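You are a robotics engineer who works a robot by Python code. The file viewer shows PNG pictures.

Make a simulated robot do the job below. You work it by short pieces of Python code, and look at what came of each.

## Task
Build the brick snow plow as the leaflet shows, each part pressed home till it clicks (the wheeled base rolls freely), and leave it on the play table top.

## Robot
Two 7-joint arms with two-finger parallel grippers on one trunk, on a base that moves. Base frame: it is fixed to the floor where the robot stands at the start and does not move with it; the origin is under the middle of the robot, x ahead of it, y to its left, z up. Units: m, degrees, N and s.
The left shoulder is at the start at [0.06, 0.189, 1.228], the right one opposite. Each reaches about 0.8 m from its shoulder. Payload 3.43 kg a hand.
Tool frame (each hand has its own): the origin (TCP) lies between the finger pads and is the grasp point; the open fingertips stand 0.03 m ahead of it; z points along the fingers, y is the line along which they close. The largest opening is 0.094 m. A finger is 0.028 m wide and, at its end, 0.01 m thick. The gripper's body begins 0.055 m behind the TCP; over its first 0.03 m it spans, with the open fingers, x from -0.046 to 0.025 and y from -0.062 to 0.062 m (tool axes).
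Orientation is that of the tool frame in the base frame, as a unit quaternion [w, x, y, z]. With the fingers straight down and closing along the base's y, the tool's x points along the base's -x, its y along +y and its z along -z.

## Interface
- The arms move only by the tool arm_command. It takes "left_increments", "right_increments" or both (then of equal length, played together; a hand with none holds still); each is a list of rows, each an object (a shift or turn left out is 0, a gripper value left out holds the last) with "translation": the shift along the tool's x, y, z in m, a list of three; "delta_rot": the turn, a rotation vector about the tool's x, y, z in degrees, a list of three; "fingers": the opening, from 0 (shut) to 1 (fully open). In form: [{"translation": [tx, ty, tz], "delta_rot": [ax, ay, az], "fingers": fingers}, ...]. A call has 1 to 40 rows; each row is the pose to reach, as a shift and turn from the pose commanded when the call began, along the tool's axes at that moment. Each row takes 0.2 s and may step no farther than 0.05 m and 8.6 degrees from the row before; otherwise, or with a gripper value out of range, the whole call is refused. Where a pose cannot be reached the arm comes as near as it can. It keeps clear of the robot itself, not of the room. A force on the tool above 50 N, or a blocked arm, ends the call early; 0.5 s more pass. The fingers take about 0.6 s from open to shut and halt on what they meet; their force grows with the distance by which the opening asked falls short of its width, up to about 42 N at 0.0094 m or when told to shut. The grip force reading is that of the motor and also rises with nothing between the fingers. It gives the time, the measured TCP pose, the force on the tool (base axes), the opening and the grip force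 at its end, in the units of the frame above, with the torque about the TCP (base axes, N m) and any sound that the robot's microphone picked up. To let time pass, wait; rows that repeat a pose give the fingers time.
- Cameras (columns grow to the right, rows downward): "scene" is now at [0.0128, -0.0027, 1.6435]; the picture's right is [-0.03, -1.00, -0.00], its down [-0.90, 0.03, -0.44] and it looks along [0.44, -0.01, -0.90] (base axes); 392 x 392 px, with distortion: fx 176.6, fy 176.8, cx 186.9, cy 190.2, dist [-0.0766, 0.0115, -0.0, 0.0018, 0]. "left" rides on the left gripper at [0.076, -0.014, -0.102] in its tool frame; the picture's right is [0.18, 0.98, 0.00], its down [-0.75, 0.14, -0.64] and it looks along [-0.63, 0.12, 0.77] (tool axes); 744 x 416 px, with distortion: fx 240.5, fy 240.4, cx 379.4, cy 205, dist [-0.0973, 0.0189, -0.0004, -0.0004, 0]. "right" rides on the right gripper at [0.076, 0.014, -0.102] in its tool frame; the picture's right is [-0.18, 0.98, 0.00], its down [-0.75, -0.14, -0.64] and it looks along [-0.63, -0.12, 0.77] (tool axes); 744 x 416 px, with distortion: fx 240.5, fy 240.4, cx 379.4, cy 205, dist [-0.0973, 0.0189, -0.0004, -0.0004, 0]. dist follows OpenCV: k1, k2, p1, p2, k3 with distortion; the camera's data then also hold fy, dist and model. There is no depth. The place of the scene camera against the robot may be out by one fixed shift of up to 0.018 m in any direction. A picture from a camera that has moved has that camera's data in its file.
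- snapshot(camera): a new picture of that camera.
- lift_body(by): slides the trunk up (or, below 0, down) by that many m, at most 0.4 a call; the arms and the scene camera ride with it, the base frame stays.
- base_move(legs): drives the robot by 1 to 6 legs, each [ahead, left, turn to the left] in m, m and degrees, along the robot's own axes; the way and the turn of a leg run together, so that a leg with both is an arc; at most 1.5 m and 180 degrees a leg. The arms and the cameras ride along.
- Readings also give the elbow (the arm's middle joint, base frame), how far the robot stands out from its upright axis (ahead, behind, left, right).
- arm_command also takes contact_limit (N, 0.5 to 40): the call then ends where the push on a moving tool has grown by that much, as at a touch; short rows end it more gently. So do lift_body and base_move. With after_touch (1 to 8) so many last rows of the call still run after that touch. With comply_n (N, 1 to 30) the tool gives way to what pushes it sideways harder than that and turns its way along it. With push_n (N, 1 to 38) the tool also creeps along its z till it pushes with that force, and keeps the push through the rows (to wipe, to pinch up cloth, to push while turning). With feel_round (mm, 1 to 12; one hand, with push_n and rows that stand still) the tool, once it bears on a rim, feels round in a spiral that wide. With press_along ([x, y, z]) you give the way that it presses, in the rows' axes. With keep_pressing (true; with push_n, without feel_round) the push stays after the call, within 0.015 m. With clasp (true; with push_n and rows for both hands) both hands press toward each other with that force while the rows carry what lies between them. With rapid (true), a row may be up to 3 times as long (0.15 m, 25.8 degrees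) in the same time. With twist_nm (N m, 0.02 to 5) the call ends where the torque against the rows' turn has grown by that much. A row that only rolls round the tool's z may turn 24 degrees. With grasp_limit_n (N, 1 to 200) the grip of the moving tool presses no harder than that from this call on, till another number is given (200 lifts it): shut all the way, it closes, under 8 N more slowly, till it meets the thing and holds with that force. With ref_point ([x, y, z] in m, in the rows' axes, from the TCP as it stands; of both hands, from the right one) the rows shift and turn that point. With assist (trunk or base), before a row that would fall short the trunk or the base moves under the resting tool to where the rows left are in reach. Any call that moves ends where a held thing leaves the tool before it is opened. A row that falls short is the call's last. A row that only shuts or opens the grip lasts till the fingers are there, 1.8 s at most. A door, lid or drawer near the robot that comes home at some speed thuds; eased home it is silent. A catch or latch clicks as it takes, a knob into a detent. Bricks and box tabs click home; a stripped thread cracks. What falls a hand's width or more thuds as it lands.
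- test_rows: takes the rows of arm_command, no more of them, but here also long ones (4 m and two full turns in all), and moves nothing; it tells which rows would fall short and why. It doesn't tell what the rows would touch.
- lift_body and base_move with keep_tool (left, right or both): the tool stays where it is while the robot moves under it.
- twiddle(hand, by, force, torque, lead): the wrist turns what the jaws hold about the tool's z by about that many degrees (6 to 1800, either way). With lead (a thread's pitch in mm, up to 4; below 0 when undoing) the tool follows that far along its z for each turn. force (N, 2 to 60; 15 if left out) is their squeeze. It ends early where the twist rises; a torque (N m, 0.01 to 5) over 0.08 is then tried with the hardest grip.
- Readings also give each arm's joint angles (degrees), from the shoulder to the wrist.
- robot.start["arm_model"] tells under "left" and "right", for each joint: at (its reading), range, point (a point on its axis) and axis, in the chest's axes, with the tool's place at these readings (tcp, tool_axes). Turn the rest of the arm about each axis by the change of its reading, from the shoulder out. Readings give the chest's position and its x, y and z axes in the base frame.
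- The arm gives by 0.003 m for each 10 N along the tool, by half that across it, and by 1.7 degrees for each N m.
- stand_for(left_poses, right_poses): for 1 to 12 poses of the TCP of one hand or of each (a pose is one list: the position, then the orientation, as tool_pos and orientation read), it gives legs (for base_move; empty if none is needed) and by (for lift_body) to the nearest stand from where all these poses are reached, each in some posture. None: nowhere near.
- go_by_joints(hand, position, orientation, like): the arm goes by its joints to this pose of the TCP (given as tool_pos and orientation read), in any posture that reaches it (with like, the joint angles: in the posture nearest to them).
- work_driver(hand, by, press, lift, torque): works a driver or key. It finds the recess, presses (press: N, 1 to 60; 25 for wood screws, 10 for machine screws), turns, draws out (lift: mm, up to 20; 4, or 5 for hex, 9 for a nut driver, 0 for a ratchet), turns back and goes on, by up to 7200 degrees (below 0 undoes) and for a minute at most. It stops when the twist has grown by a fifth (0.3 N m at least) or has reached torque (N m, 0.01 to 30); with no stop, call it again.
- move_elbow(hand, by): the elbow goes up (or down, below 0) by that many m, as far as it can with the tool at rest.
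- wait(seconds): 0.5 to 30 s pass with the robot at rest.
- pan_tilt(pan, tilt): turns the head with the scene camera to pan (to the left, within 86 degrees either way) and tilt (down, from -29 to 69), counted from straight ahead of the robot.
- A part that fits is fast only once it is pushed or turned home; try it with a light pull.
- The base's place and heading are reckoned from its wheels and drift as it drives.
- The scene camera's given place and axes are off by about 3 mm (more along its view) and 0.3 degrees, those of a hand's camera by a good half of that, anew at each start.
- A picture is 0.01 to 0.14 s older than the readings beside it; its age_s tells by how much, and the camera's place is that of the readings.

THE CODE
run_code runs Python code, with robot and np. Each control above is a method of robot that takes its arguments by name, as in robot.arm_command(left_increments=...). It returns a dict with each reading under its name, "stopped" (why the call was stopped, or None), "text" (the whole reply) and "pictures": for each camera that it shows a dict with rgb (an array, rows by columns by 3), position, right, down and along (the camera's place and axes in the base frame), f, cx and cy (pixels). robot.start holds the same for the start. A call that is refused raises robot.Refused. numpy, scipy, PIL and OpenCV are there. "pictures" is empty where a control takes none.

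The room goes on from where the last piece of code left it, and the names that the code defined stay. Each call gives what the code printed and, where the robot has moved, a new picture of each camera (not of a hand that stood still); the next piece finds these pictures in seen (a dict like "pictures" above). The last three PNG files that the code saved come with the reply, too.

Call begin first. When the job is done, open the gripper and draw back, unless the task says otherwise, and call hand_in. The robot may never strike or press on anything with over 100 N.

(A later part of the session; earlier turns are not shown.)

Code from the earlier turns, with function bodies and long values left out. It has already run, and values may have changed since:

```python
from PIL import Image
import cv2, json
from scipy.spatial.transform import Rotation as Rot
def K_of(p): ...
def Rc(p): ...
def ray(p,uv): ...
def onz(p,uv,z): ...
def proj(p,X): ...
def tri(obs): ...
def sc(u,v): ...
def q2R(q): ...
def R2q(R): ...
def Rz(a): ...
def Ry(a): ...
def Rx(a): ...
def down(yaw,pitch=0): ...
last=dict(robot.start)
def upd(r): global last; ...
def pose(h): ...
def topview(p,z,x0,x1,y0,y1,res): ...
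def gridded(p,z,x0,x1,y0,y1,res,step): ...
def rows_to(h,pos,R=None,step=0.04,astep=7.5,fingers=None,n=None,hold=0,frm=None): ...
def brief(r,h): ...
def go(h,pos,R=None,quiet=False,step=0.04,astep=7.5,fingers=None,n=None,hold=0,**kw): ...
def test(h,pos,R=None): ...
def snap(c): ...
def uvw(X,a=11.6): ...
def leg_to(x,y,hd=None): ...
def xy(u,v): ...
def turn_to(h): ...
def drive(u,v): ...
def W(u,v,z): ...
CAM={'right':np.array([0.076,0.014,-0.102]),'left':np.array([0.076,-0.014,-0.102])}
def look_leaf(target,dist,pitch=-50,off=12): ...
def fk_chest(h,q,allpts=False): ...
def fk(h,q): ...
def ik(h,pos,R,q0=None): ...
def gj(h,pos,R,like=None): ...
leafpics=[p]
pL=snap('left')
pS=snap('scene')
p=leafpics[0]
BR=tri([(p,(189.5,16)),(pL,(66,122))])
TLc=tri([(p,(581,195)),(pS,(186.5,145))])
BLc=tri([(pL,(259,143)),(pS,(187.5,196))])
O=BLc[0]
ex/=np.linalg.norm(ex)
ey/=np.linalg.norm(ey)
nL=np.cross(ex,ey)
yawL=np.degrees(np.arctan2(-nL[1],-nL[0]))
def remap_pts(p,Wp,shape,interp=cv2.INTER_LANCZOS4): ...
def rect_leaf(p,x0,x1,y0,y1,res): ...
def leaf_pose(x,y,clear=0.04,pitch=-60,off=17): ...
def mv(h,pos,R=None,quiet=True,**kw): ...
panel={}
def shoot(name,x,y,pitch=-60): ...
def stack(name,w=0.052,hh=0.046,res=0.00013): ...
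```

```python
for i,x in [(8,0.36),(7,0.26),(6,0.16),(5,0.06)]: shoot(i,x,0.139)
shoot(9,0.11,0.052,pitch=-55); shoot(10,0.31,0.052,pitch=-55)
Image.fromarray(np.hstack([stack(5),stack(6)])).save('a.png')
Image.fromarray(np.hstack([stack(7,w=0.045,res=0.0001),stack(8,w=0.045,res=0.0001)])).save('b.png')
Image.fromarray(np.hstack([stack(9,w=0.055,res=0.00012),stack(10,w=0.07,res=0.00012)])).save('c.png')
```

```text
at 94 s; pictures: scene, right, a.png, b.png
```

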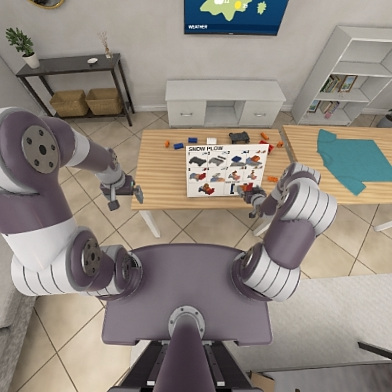

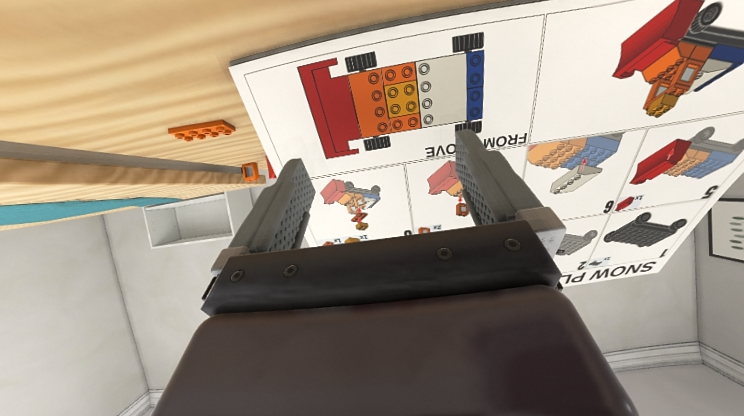

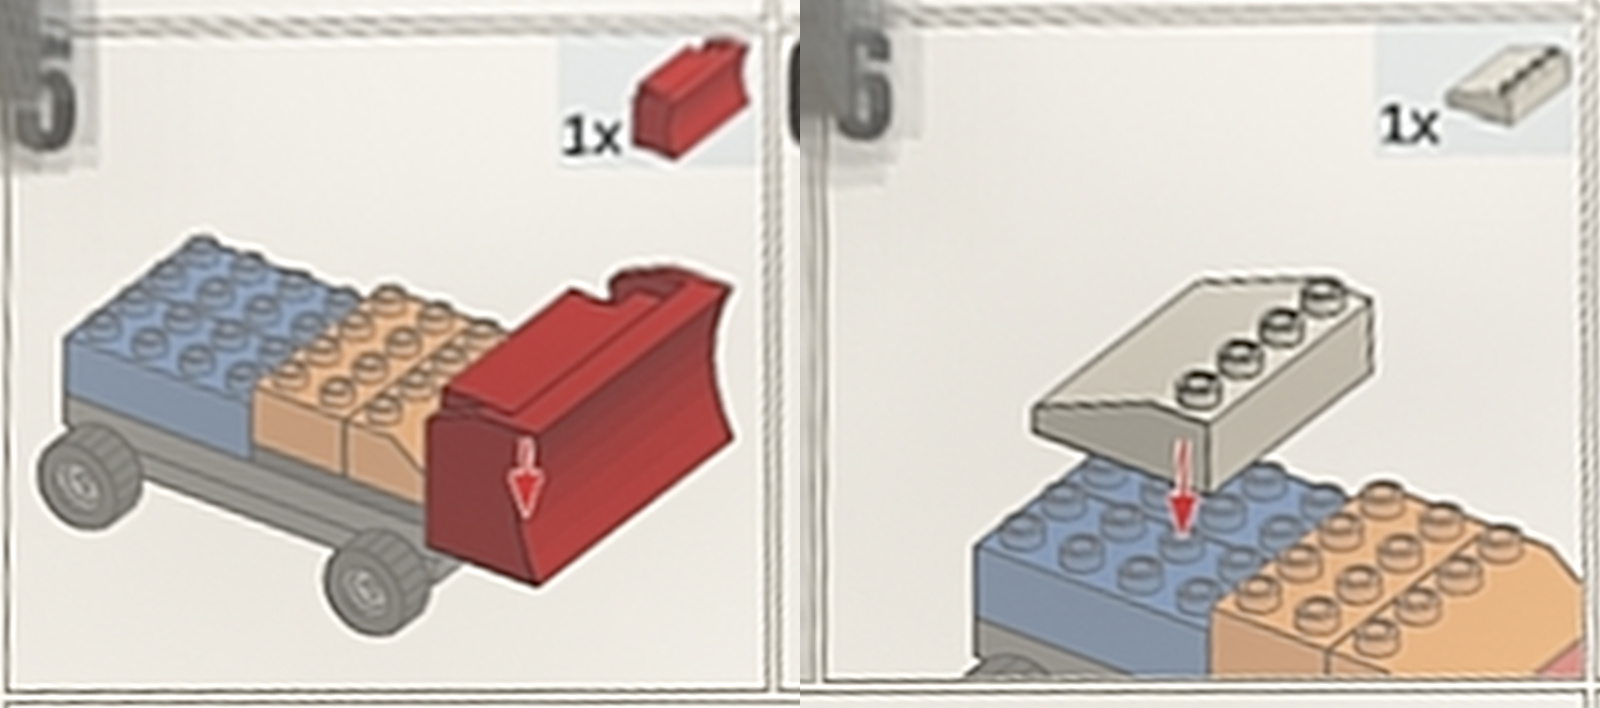

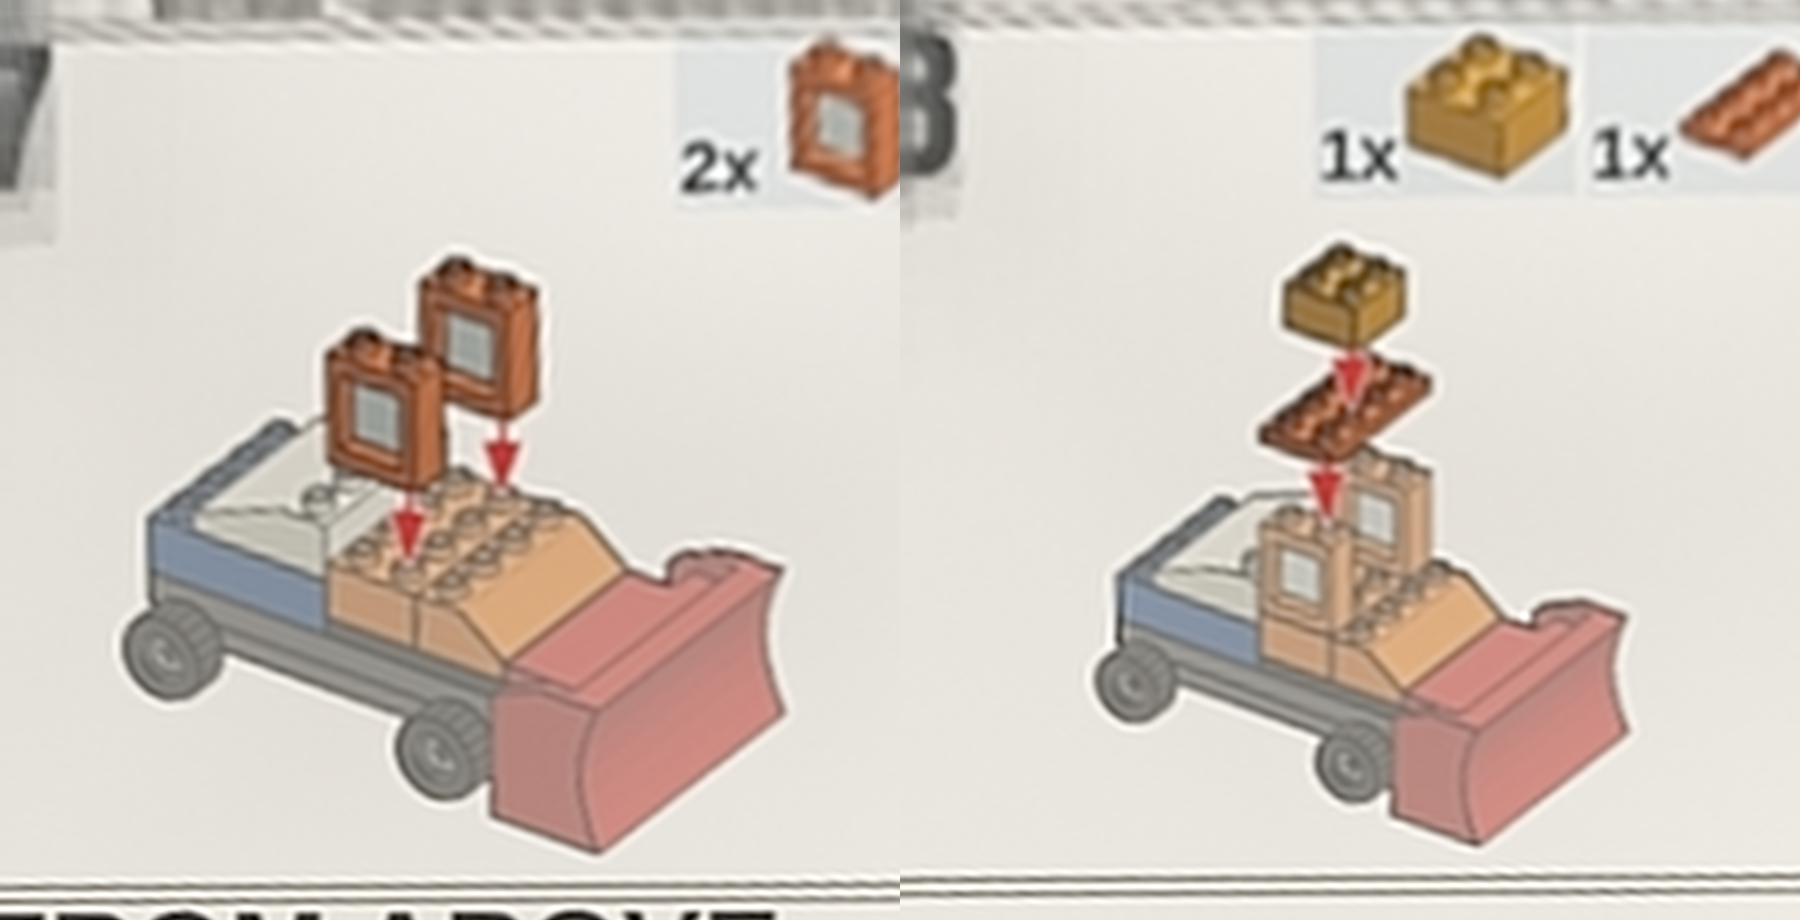

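View /workdir/runs/start0/c.png

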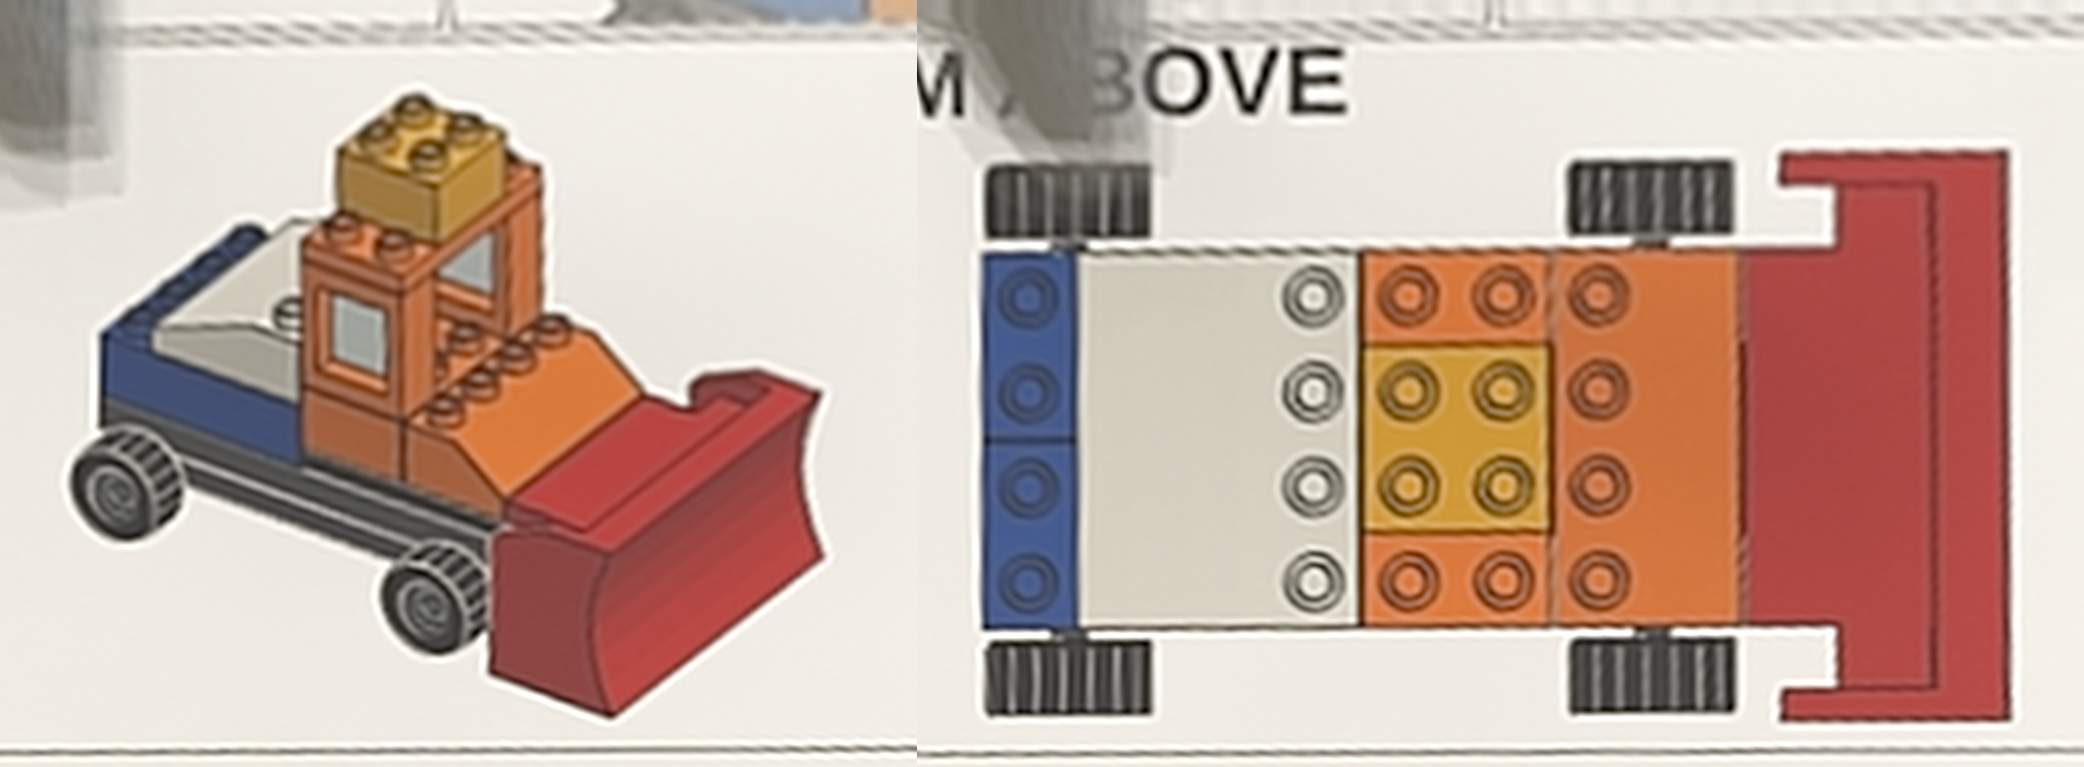

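```python
import shutil
for n in 'abc': shutil.copy(n+'.png','leaf_'+n+'.jpgbak')
p0,R0=pose('right')
mv('right',p0+nL*0.05+np.array([0,0,0.1]),R0)
def body(x,y,z):
    bx,by,bh=last['robot x, y, heading']; return Rz(bh)@np.array([x,y,z])+np.array([bx,by,0])
hd=last['robot x, y, heading'][2]
gj('right',body(0.33,-0.22,1.1),down(hd),like=[6.4,-0.3,26.1,122.2,0.1,32.1,-6.3])
pR=snap('right');pL=snap('left');pS=snap('scene')
print(uvw(onz(pR,(659,84),.735)),uvw(onz(pL,(417,131),.735)),uvw(onz(pR,(192,170),.735)),uvw(onz(pS,(143,129),.735)))
```

```text
right pos [0.9977 0.068  1.0994] yaw -164.9 z [-0.004  0.003 -1.   ] F [-0.4, -0.3, 0.0] w 0.0939 g 0.0 stop: None
[6.5, -5.2, 27.5, 126.3, -0.2, 30.3, -5.9]
[ 0.9151 -0.6727  0.735 ] [ 0.9238 -0.6732  0.735 ] [0.8389 0.3387 0.735 ] [ 0.2774 -0.7333  0.735 ]
at 98 s; pictures: scene, right
```

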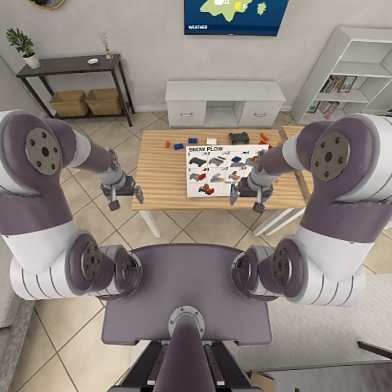

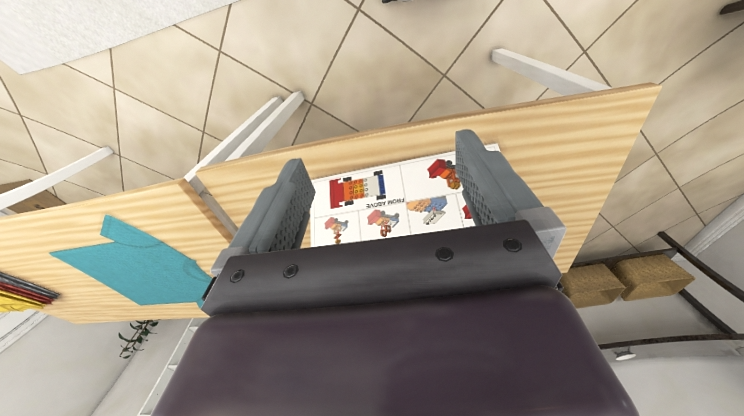

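```python
refc=xy(0.92,-0.673); refa=16.4; refuv=np.array([0.93,-0.665])
def xy(u,v): return refc+(Rz(refa)[:2,:2]@(np.array([u,v])-refuv))
def uvw(X): return np.r_[Rz(-refa)[:2,:2]@(np.array(X[:2])-refc)+refuv,X[2]]
b=last['robot x, y, heading']; print(uvw([b[0],b[1],0]))
r=drive(1.33,-1.08)
pS=snap('scene');pR=snap('right');pL=snap('left')
```

```text
[ 1.3718 -0.36    0.    ]
[1.5239, -0.7315, -164.7] [ 1.3249 -1.0494  0.    ] None
at 102 s; pictures: scene, right, left
```

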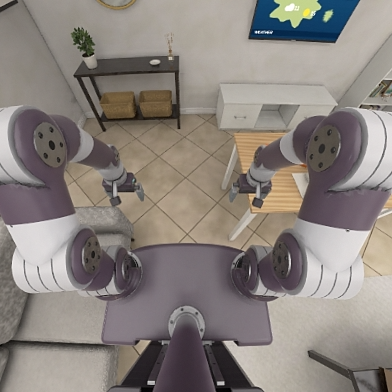

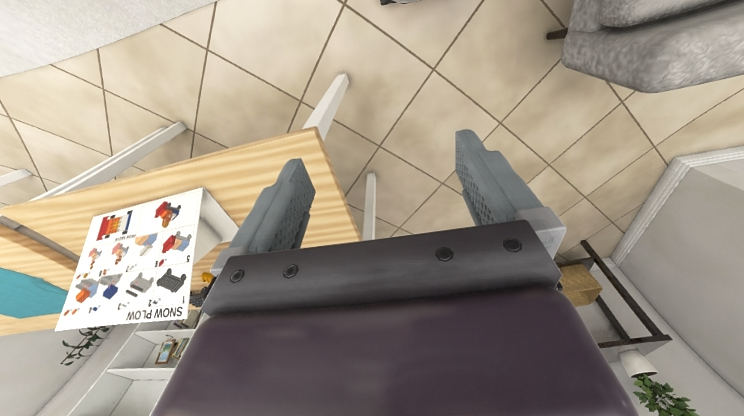

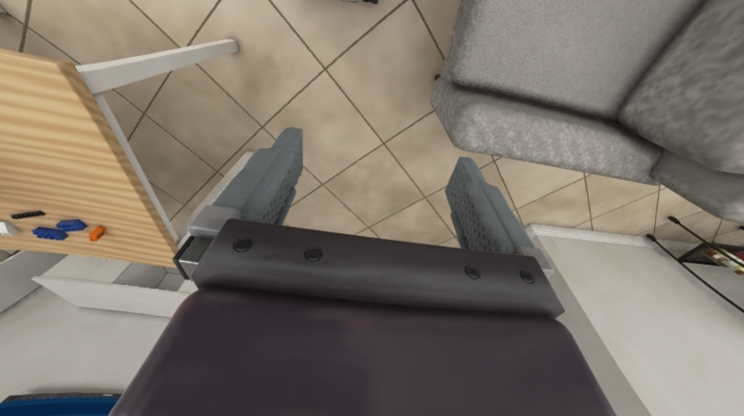

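```python
for n,p,uv,z in [('sofa leg',pR,(548,36),0),('tcorner',pR,(316,127),.735),('tcorner near',pL,(178,266),.735),('tcorner near',pS,(234,133),.735),('console leg',pS,(179,129),0)]:
    print(n,uvw(onz(p,uv,z)))
c=uvw(onz(pR,(316,127),.735))
assert abs(c[1]+0.665)<0.04
r=drive(0.6,-1.08)
if not r['stopped']: r=drive(-0.05,-1.08)
if not r['stopped']: r=turn_to(106)
```

```text
sofa leg [ 0.8775 -1.5466  0.    ]
tcorner [ 0.9264 -0.6792  0.735 ]
tcorner near [ 0.2934 -0.6659  0.735 ]
tcorner near [ 0.2945 -0.6807  0.735 ]
console leg [-0.6085 -1.1232  0.    ]
[0.834, -0.9614, -164.9] [ 0.5982 -1.0751  0.    ] None
[0.1843, -1.157, -165.2] [-0.0803 -1.0793  0.    ] None
[0.1826, -1.1562, 104.9] None
at 114 s; pictures: scene, right, left
```

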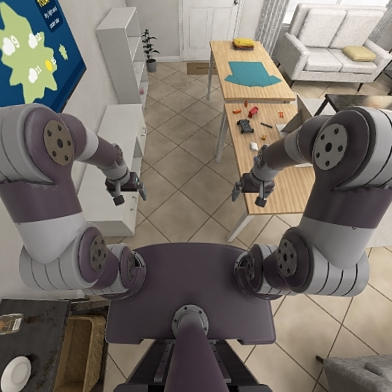

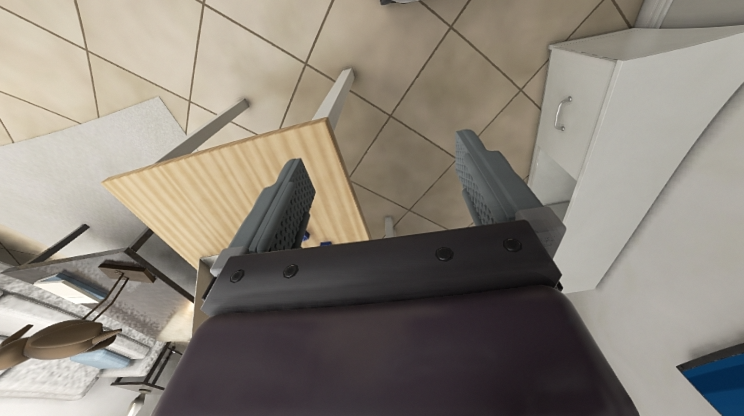

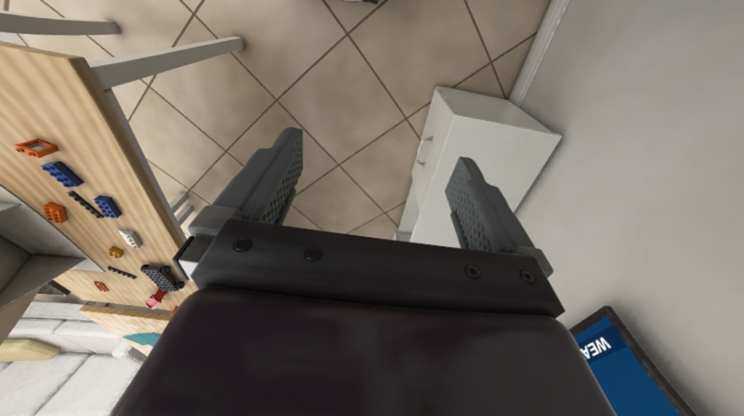

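```python
pR,pL=seen['right'],seen['left']
a=uvw(onz(pR,(326,118),.735)); b=uvw(onz(pR,(103,181),.735)); c=uvw(onz(pL,(83,57),.735)); d=uvw(onz(pL,(185,246),.735))
print(a,b,c,d,uvw(onz(pR,(522,47),0.0)),uvw(onz(pL,(434,88),0.0)))
r=turn_to(16.4)
if not r['stopped']: r=drive(-0.08,-0.55)
if not r['stopped']: r=drive(-0.02,-0.06)
```

```text
[ 0.2673 -0.6949  0.735 ] [ 0.8957 -0.6914  0.735 ] [ 0.2464 -0.6962  0.735 ] [ 0.243 -0.171  0.735] [-0.4639 -0.5994  0.    ] [-0.5784 -0.5813  0.    ]
[0.1809, -1.1538, 14.1] None
[0.0314, -0.6362, 14.6] [-0.08   -0.5366  0.    ] None
[-0.0465, -0.1808, 14.8] [-0.0261 -0.0777  0.    ] None
at 124 s; pictures: scene, right, left
```

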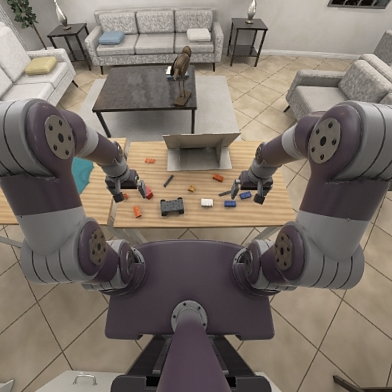

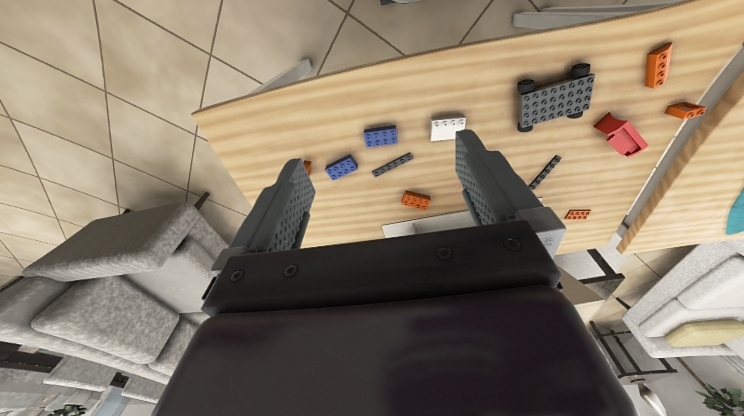

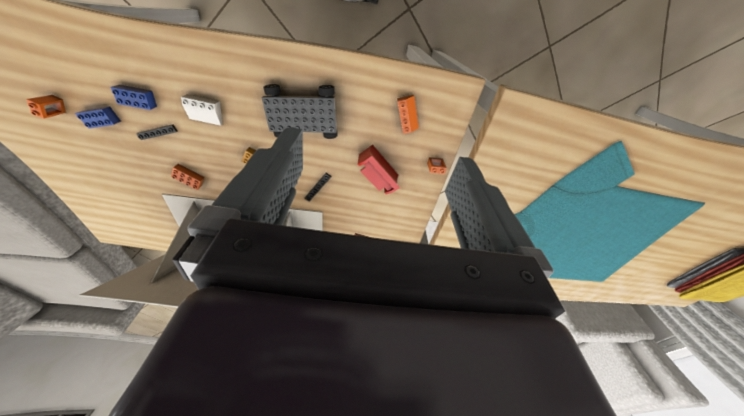

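```python
def setframe():
    global F0,FA
    b=last['robot x, y, heading']; F0=np.array([b[0],b[1],0.]); FA=b[2]
setframe()
def B(x,y=None,z=None):
    v=np.array(x,float) if y is None else np.array([x,y,z],float)
    return v@Rz(FA).T+F0
def Bi(X): return (np.array(X)-F0)@Rz(FA)
def D(yaw,pitch=0): return down(FA+yaw,pitch)
def top(p,z,x0,x1,y0,y1,res,step=None):
    X,Y=np.meshgrid(np.arange(x1,x0,-res),np.arange(y1,y0,-res),indexing='ij')
    im=remap_pts(p,B(np.stack([X,Y,np.full_like(X,z)],-1)),X.shape).copy()
    if step:
        ov=im.copy()
        for x in np.arange(np.ceil(x0/step)*step,x1,step):
            r=int(round((x1-x)/res)); cv2.line(ov,(0,r),(im.shape[1],r),(0,200,255),1); cv2.putText(ov,'%.3g'%(round(x,4)+0),(2,r-2),0,0.5,(0,0,255),1)
        for y in np.arange(np.ceil(y0/step)*step,y1,step):
            c=int(round((y1-y)/res)); cv2.line(ov,(c,0),(c,im.shape[0]),(0,200,255),1); cv2.putText(ov,'%.3g'%(round(y,4)+0),(c+2,14),0,0.5,(0,0,255),1)
        im=cv2.addWeighted(im,0.4,ov,0.6,0)
    return im
Image.fromarray(top(seen['right'],0.74,0.25,0.85,-0.5,0.5,0.0006,0.05)).save('a.png')
for uv1,uv2 in [((561,158),(330,175)),((412,155),(176,128)),((374,174),(139,136))]:
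    X,e=tri([(seen['right'],uv1),(seen['left'],uv2)]); print(Bi(X),e)
```

```text
[0.5659 0.1503 0.7424] [array([-0.1, -1. ]), array([-0.2,  1. ])]
[ 0.5054 -0.1815  0.7385] [array([0. , 0.1]), array([ 0. , -0.1])]
[ 0.5349 -0.2709  0.7429] [array([0. , 0.2]), array([ 0. , -0.2])]
at 124 s; pictures: a.png
```

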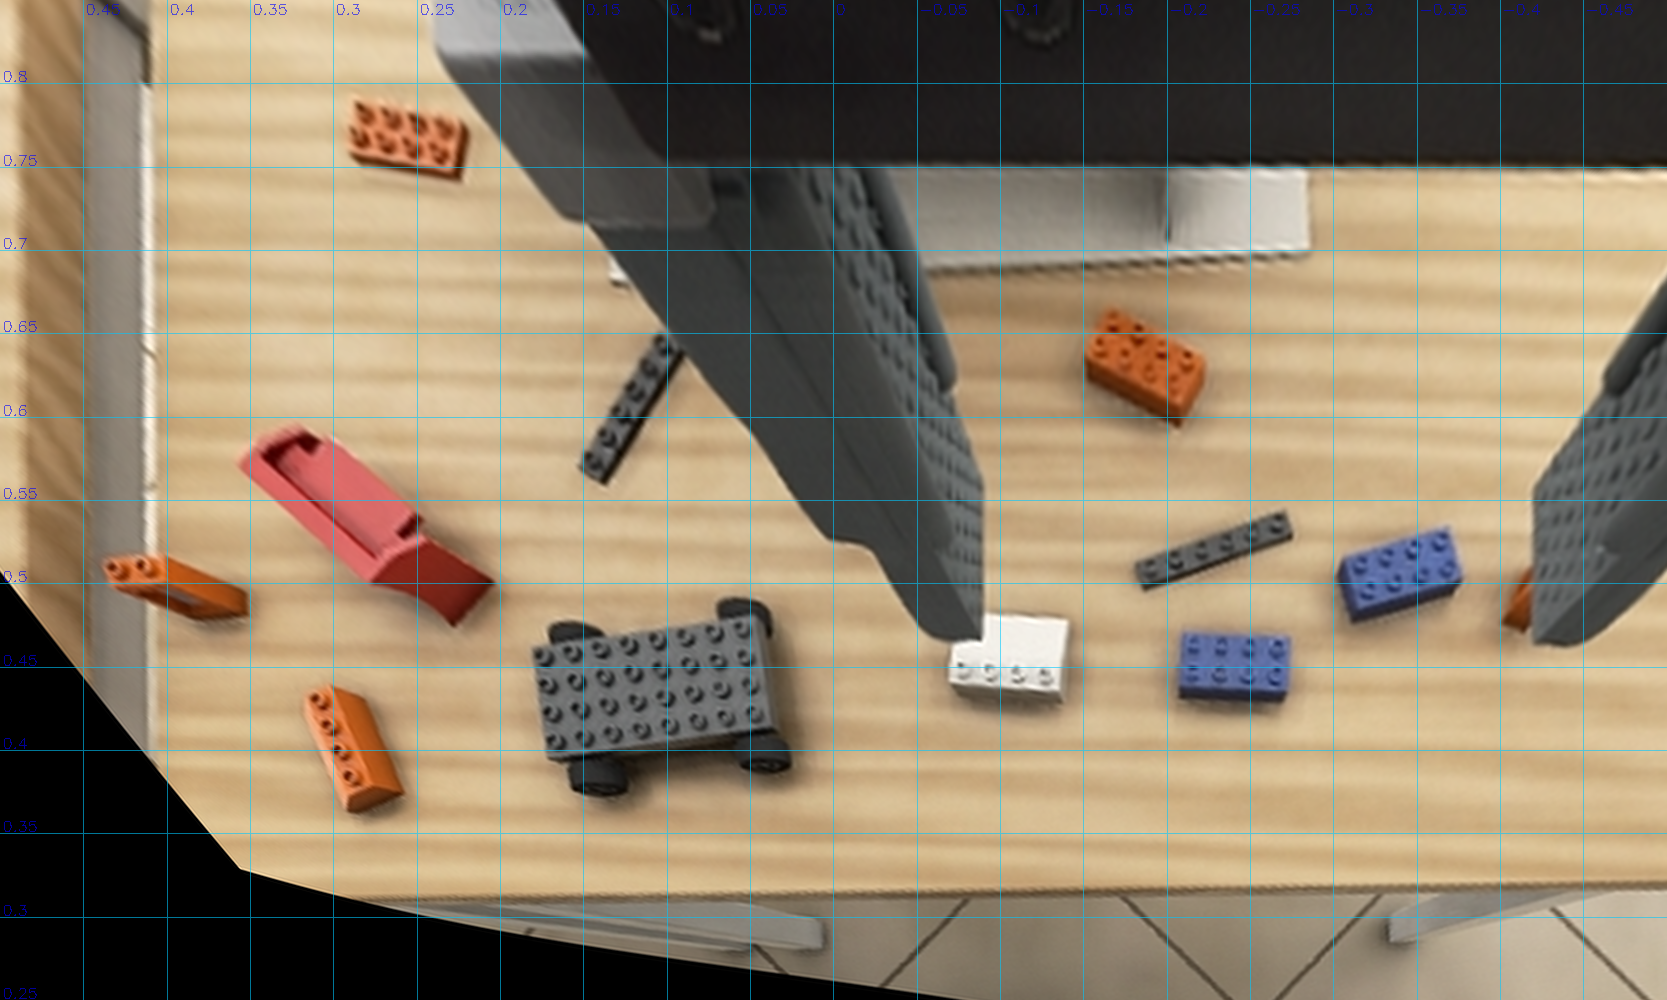

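```python
def brief(r,h):
    p,R=pose(h); Rb=Rz(-FA)@R
    yaw=np.degrees(np.arctan2(-Rb[1,0],-Rb[0,0]))
    print(h,'pos',Bi(p),'yaw %.1f'%yaw,'z',np.round(Rb[:,2],3),'F',np.round(Rz(-FA)@np.array(r.get(h+'_contact_force')),1),'w',r.get(h+'_gripper_width'),'g',r.get(h+'_grasp_force'),'stop:',r['stopped'])
    extra=[l for l in r['text'].split('\n') if not any(l.startswith(k) for k in ('clock','left_','right_','trunk travel','robot x','stands out','chest','head pan')) and 'joints allow' not in l]
    if extra: print('   ',' | '.join(extra))
mv('left',B(0.30,0.42,1.1),D(0),quiet=False)
r=upd(robot.lift_body(by=-0.1)); print(r['chest position'],r['robot x, y, heading'])
mv('right',B(0.42,0.0,0.95),D(0),quiet=False)
mv('right',B(0.43,0.08,0.84),D(0),quiet=False)
print(last['right_joint angles'])
p=snap('right')
def crop(p,x0,y0,x1,y1,s=4,g=0.75):
    im=cv2.resize(p['rgb'][y0:y1,x0:x1],None,fx=s,fy=s,interpolation=cv2.INTER_CUBIC)
    return (255*(im/255.)**g).astype('u1')
Image.fromarray(crop(p,200,0,560,240)).save('a.png')
```

```text
left pos [0.2988 0.4212 1.0996] yaw 0.3 z [-0.002  0.    -1.   ] F [-0.3 -0.  -0.2] w 0.0939 g 0.0 stop: None
[-0.0454, -0.1788, 1.1328] [-0.0465, -0.1808, 14.8]
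right pos [ 0.4212 -0.0009  0.9511] yaw 0.3 z [-0.004  0.002 -1.   ] F [-0.9 -0.6  0.8] w 0.0939 g 0.0 stop: None
right pos [0.4277 0.0792 0.8393] yaw -0.2 z [-0.002  0.    -1.   ] F [0.  0.5 0.7] w 0.0939 g 0.1 stop: None
[-35.9, 47.4, 24.2, 76.5, 0.2, 31.9, 36.2]
at 132 s; pictures: scene, right, left, a.png
```

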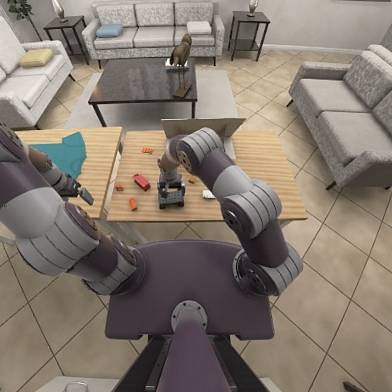

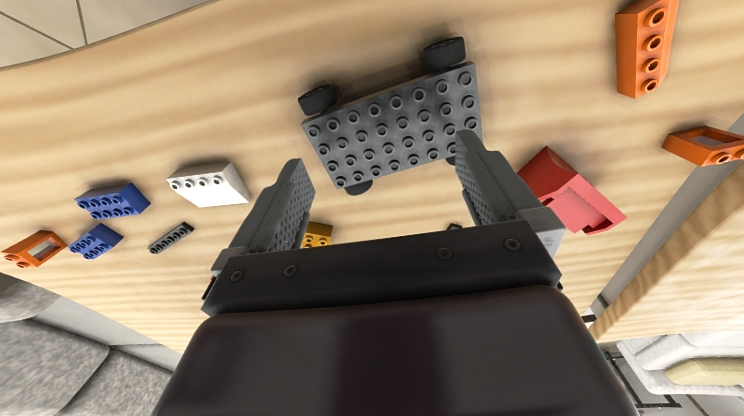

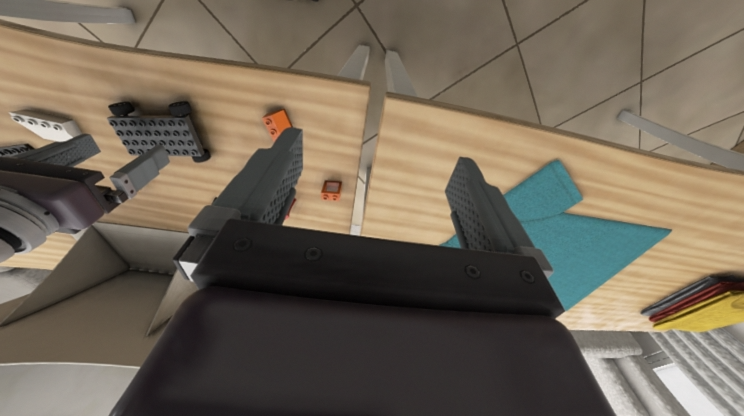

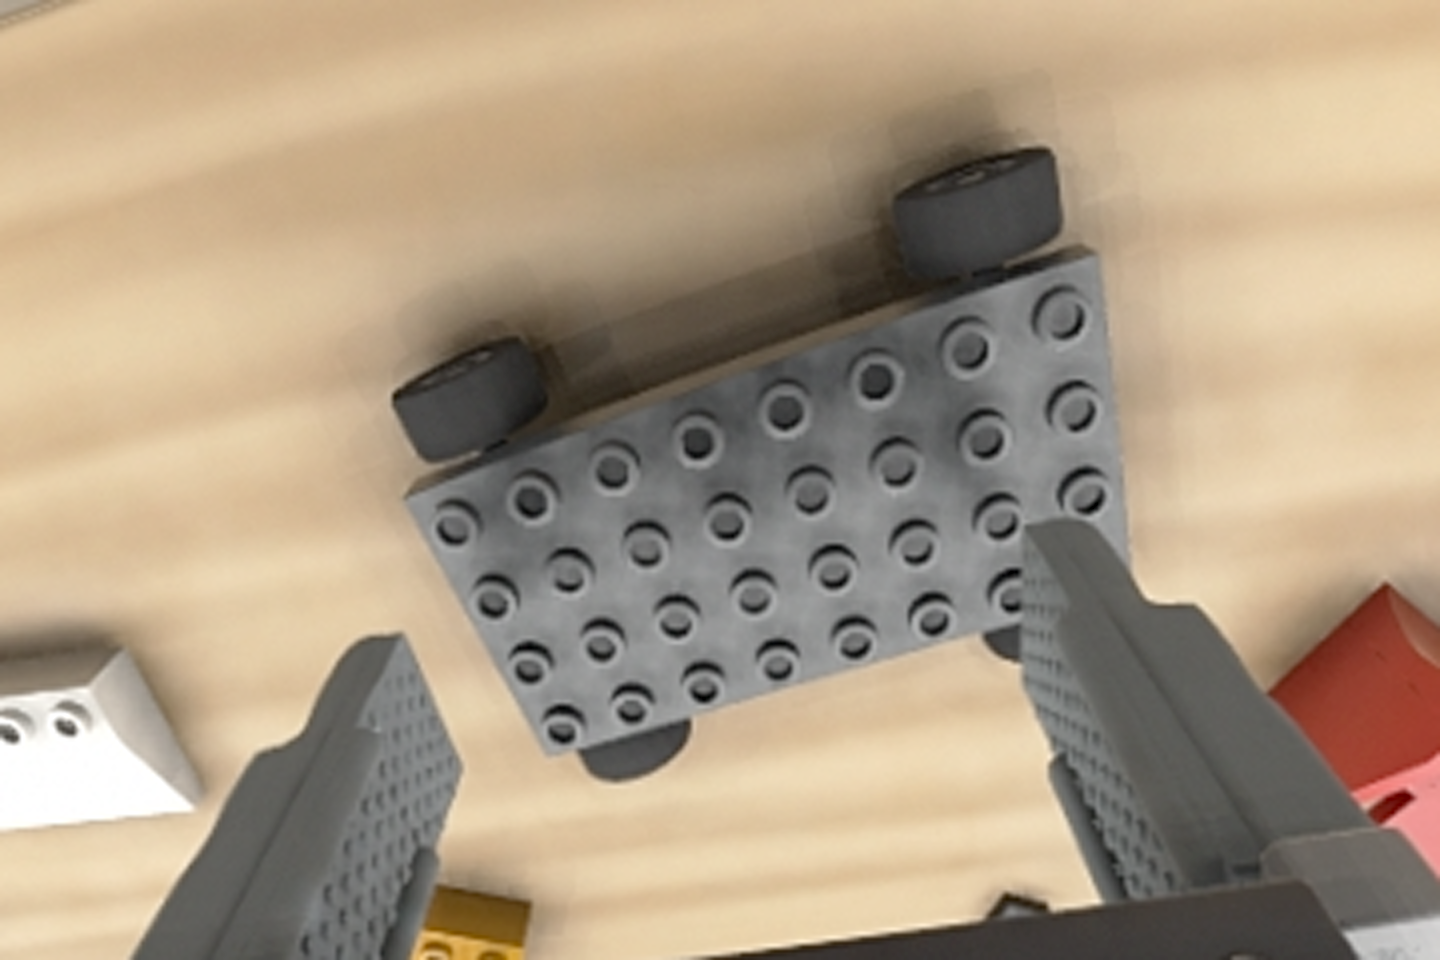

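```python
def shot(h):
    r=robot.snapshot(camera=h); p=dict(r['pictures'][h])
    if h+'_tool_pos' in r: upd(r)
    p['tp'],p['tR']=pose(h); p['hand']=h
    return p
calR=[]
cc=np.array([0.42,0.085])
for yaw,z,back in [(0,0.84,0.0),(0,0.815,0.01),(-45,0.82,0.005),(-90,0.82,0.005),(-130,0.83,0),(-90,0.87,-0.02),(-20,0.87,-0.02),(45,0.82,0.005),(90,0.82,0.005),(140,0.83,0.0),(90,0.86,-0.02)]:
    o=cc+back*np.array([np.cos(np.radians(yaw)),np.sin(np.radians(yaw))])
    mv('right',B(o[0],o[1],z),D(yaw),hold=1)
    calR.append(shot('right'))
for p in calR:
    print(Bi(p['tp']), p['tR'].T@(p['position']-p['tp']), Rot.from_matrix(p['tR'].T@Rc(p)).as_rotvec(degrees=True))
Image.fromarray(np.vstack([np.hstack([q['rgb'][:260,150:600] for q in calR[i:i+4]]) for i in (0,4,7)])).save('a.png')
print(robot.snapshot(camera='right').keys())
```

```text
[0.4199 0.0856 0.8406] [ 0.0766  0.0137 -0.1024] [-28.9353 -34.9466  96.3263]
[0.4312 0.0837 0.8128] [ 0.0768  0.0134 -0.103 ] [-29.0833 -35.0485  95.9612]
[0.4252 0.0839 0.8229] [ 0.077   0.0134 -0.1009] [-28.9924 -34.9673  95.9644]
[0.4206 0.0812 0.8188] [ 0.0756  0.0124 -0.1022] [-28.9892 -34.7125  96.0615]
[0.4191 0.0831 0.8302] [ 0.0764  0.0131 -0.1025] [-28.9862 -34.9282  95.9302]
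[0.4201 0.1075 0.8693] [ 0.0748  0.0136 -0.1013] [-28.8812 -34.87    96.2254]
[0.4016 0.0906 0.8716] [ 0.0767  0.0149 -0.1028] [-28.9839 -34.9147  96.2028]
[0.4223 0.0899 0.8182] [ 0.0764  0.0135 -0.1023] [-28.8883 -34.939   96.2377]
[0.4182 0.0897 0.8201] [ 0.077   0.0121 -0.1026] [-29.0031 -34.8591  96.1726]
[0.4215 0.0846 0.8305] [ 0.0765  0.0151 -0.1034] [-28.953  -34.9036  96.1   ]
[0.4186 0.0627 0.8596] [ 0.0748  0.013  -0.1022] [-28.9587 -34.7824  96.0699]
dict_keys(['stopped', 'text', 'taken', 'pictures'])
at 151 s; pictures: scene, right, a.png
```

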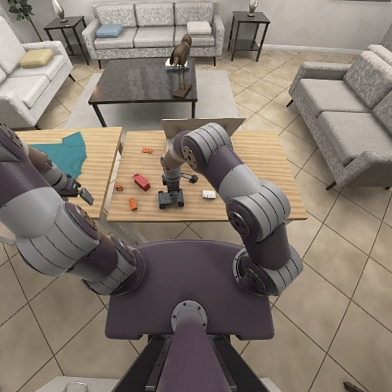

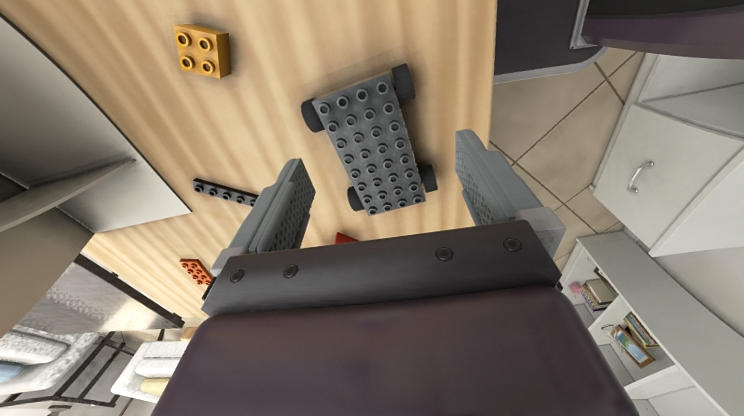

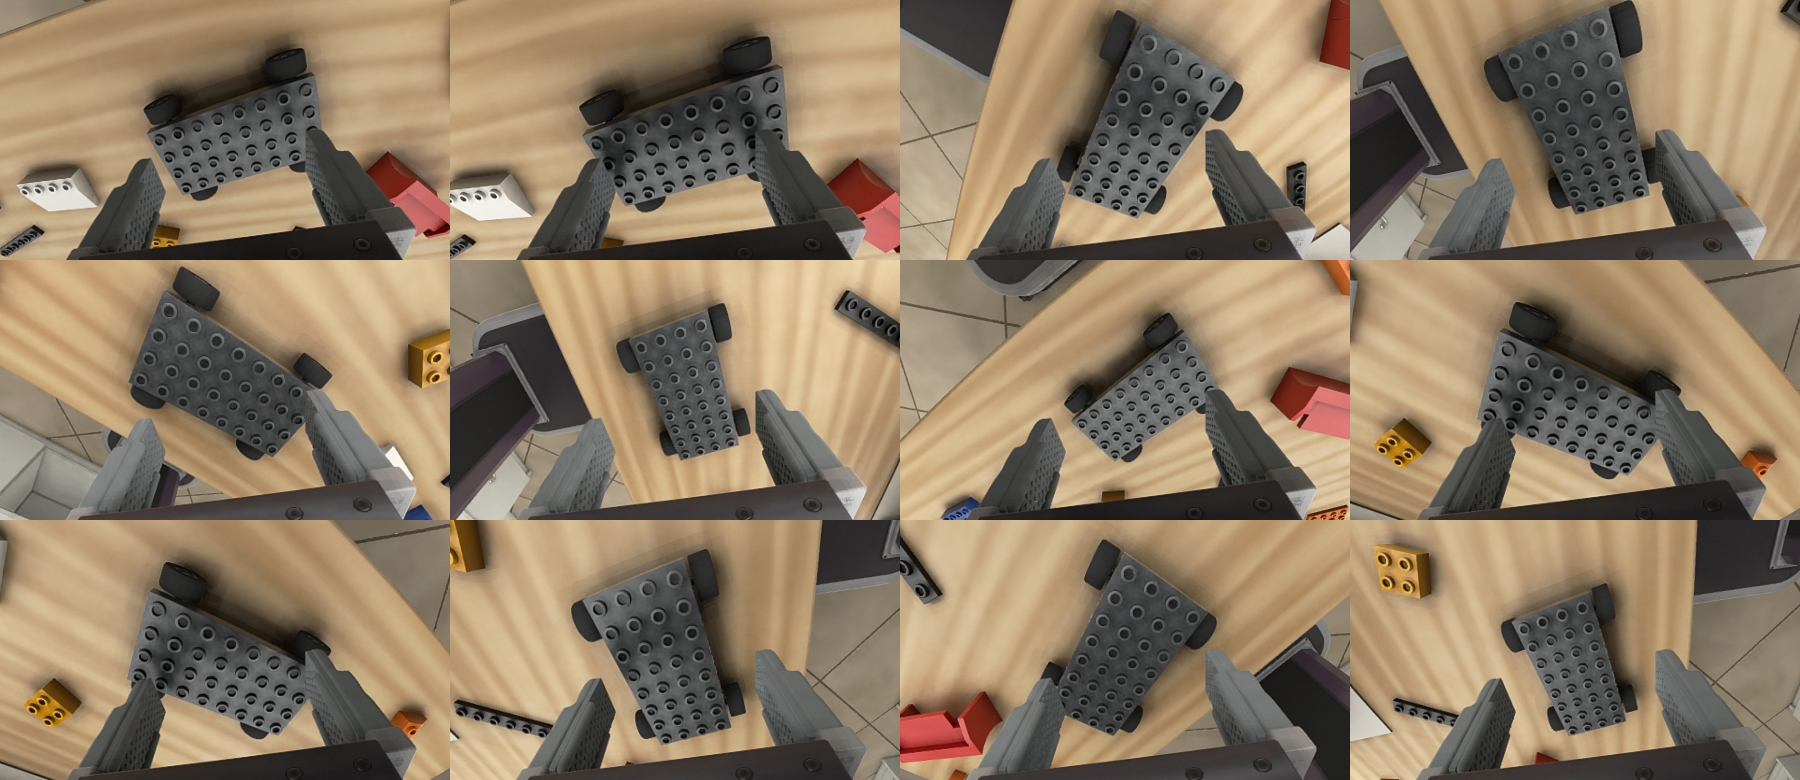

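```python
from scipy import ndimage as ndi
STUD=dict(ro=0.0047,ri=0.0031,h=0.004,hd=0.004,sig=0.6)
def stud_maps(p,c,Ro,uv0,half,SS=4,S=STUD):
    # c: stud top centre (world), Ro: object rotation; class coverage maps around uv0
    g=(np.arange((2*half+1)*SS)+0.5)/SS-0.5-half
    U,V=np.meshgrid(uv0[0]+g,uv0[1]+g)
    xd=(U-p['cx'])/p['f']; yd=(V-p['cy'])/p['fy']; k1,k2,p1,p2,_=p['dist']
    x,y=xd.copy(),yd.copy()
    for _ in range(8):
        r2=x*x+y*y; f=1+k1*r2+k2*r2*r2
        x,y=(xd-2*p1*x*y-p2*(r2+2*x*x))/f,(yd-p1*(r2+2*y*y)-2*p2*x*y)/f
    d=np.stack([x,y,np.ones_like(x)],-1)@(Ro.T@Rc(p)).T
    o=Ro.T@(p['position']-c)
    s=d[...,:2]/-d[...,2:]          # shift per unit of depth
    q0=o[:2]+s*o[2]
    r0=np.linalg.norm(q0,axis=-1)
    ring=(r0<=S['ro'])&(r0>=S['ri']); hole=r0<S['ri']
    qb=q0+s*S['hd']; bottom=hole&(np.linalg.norm(qb,axis=-1)<S['ri']); inner=hole&~bottom
    t=np.clip(-(q0*s).sum(-1)/np.maximum((s*s).sum(-1),1e-9),0,S['h']); dm=np.linalg.norm(q0+s*t[...,None],axis=-1)
    outer=(r0>S['ro'])&(dm<=S['ro'])
    plate=~(ring|hole|outer)
    region=dm<S['ro']+0.0017
    M=np.stack([plate,ring,outer,inner,bottom,plate*q0[...,0]/S['ro'],plate*q0[...,1]/S['ro'],outer*q0[...,0]/S['ro'],outer*q0[...,1]/S['ro']],-1).astype('f4')
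    sg=np.sqrt(S['sig']**2)*SS
    return np.stack([cv2.GaussianBlur(M[...,i],(0,0),sg) for i in range(M.shape[-1])],-1),region
def find_stud(p,c,Ro,search=2.0,S=STUD,SS=4,mask=None):
    uv=proj(p,c)
    if not(8<uv[0]<735 and 6<uv[1]<405): return None
    sc=np.linalg.norm(proj(p,c+Ro[:,0]*0.001)-uv),np.linalg.norm(proj(p,c+Ro[:,1]*0.001)-uv)
    half=int(max(sc)*10+search+2); uv0=np.round(uv).astype(int)
    M,reg=stud_maps(p,c,Ro,uv0,half,SS,S)
    if 'gray' not in p: p['gray']=p['rgb'].astype('f4').mean(2)
    gi=np.arange(-half,half+1); GU,GV=np.meshgrid(gi,gi)
    def cost(sh,fixed=None):
        su=(GU-sh[0]+half+0.5)*SS-0.5; sv=(GV-sh[1]+half+0.5)*SS-0.5
        if fixed is None:
            iu=np.clip(np.round(su).astype(int),0,reg.shape[1]-1); iv=np.clip(np.round(sv).astype(int),0,reg.shape[0]-1)
            m=reg[iv,iu]&(GU+uv0[0]>=0)&(GU+uv0[0]<744)&(GV+uv0[1]>=0)&(GV+uv0[1]<416)
            A=M[iv[m],iu[m]]
        else:
            m=fixed; A=np.stack([ndi.map_coordinates(M[...,i],[sv[m],su[m]],order=1,mode='nearest') for i in range(M.shape[-1])],-1)
        y=p['gray'][GV[m]+uv0[1],GU[m]+uv0[0]]; y=y-y.mean()
        A=A.astype('f8'); co=np.linalg.solve(A.T@A+0.02*np.eye(A.shape[1]),A.T@y); res=y-A@co
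        sc_=(res**2).sum()/((y**2).sum()+1e-6)
        if co[1]<co[3]: sc_+=0.3   # ring brighter than inner wall
        return sc_,m
    gs=np.arange(-search,search+.01,0.5)
    best=min(((cost((a,b))[0],a,b) for a in gs for b in gs))
    sh=np.array(best[1:]); m=cost(sh)[1]
    for st in (0.3,0.15):
        pts=[(a,b) for a in(-st,0,st) for b in(-st,0,st)]
        cs=np.array([cost(sh+np.array(q),m)[0] for q in pts]); P_=np.array(pts)
        co=np.linalg.lstsq(np.c_[np.ones(9),P_,P_**2,P_[:,0]*P_[:,1]],cs,rcond=None)[0]
        H=np.array([[2*co[3],co[5]],[co[5],2*co[4]]])
        if np.all(np.linalg.eigvalsh(H)>0): sh=sh+np.clip(-np.linalg.solve(H,co[1:3]),-1.5*st,1.5*st)
        else: sh=sh+P_[cs.argmin()]
    return uv+sh,cost(sh,m)[0]
p=calR[0]
p00=snap('right')
# first guess from the corner studs of view 0
Image.fromarray(crop(p,260,30,520,220,6)).save('a.png')
```

```text
at 151 s; pictures: a.png
```

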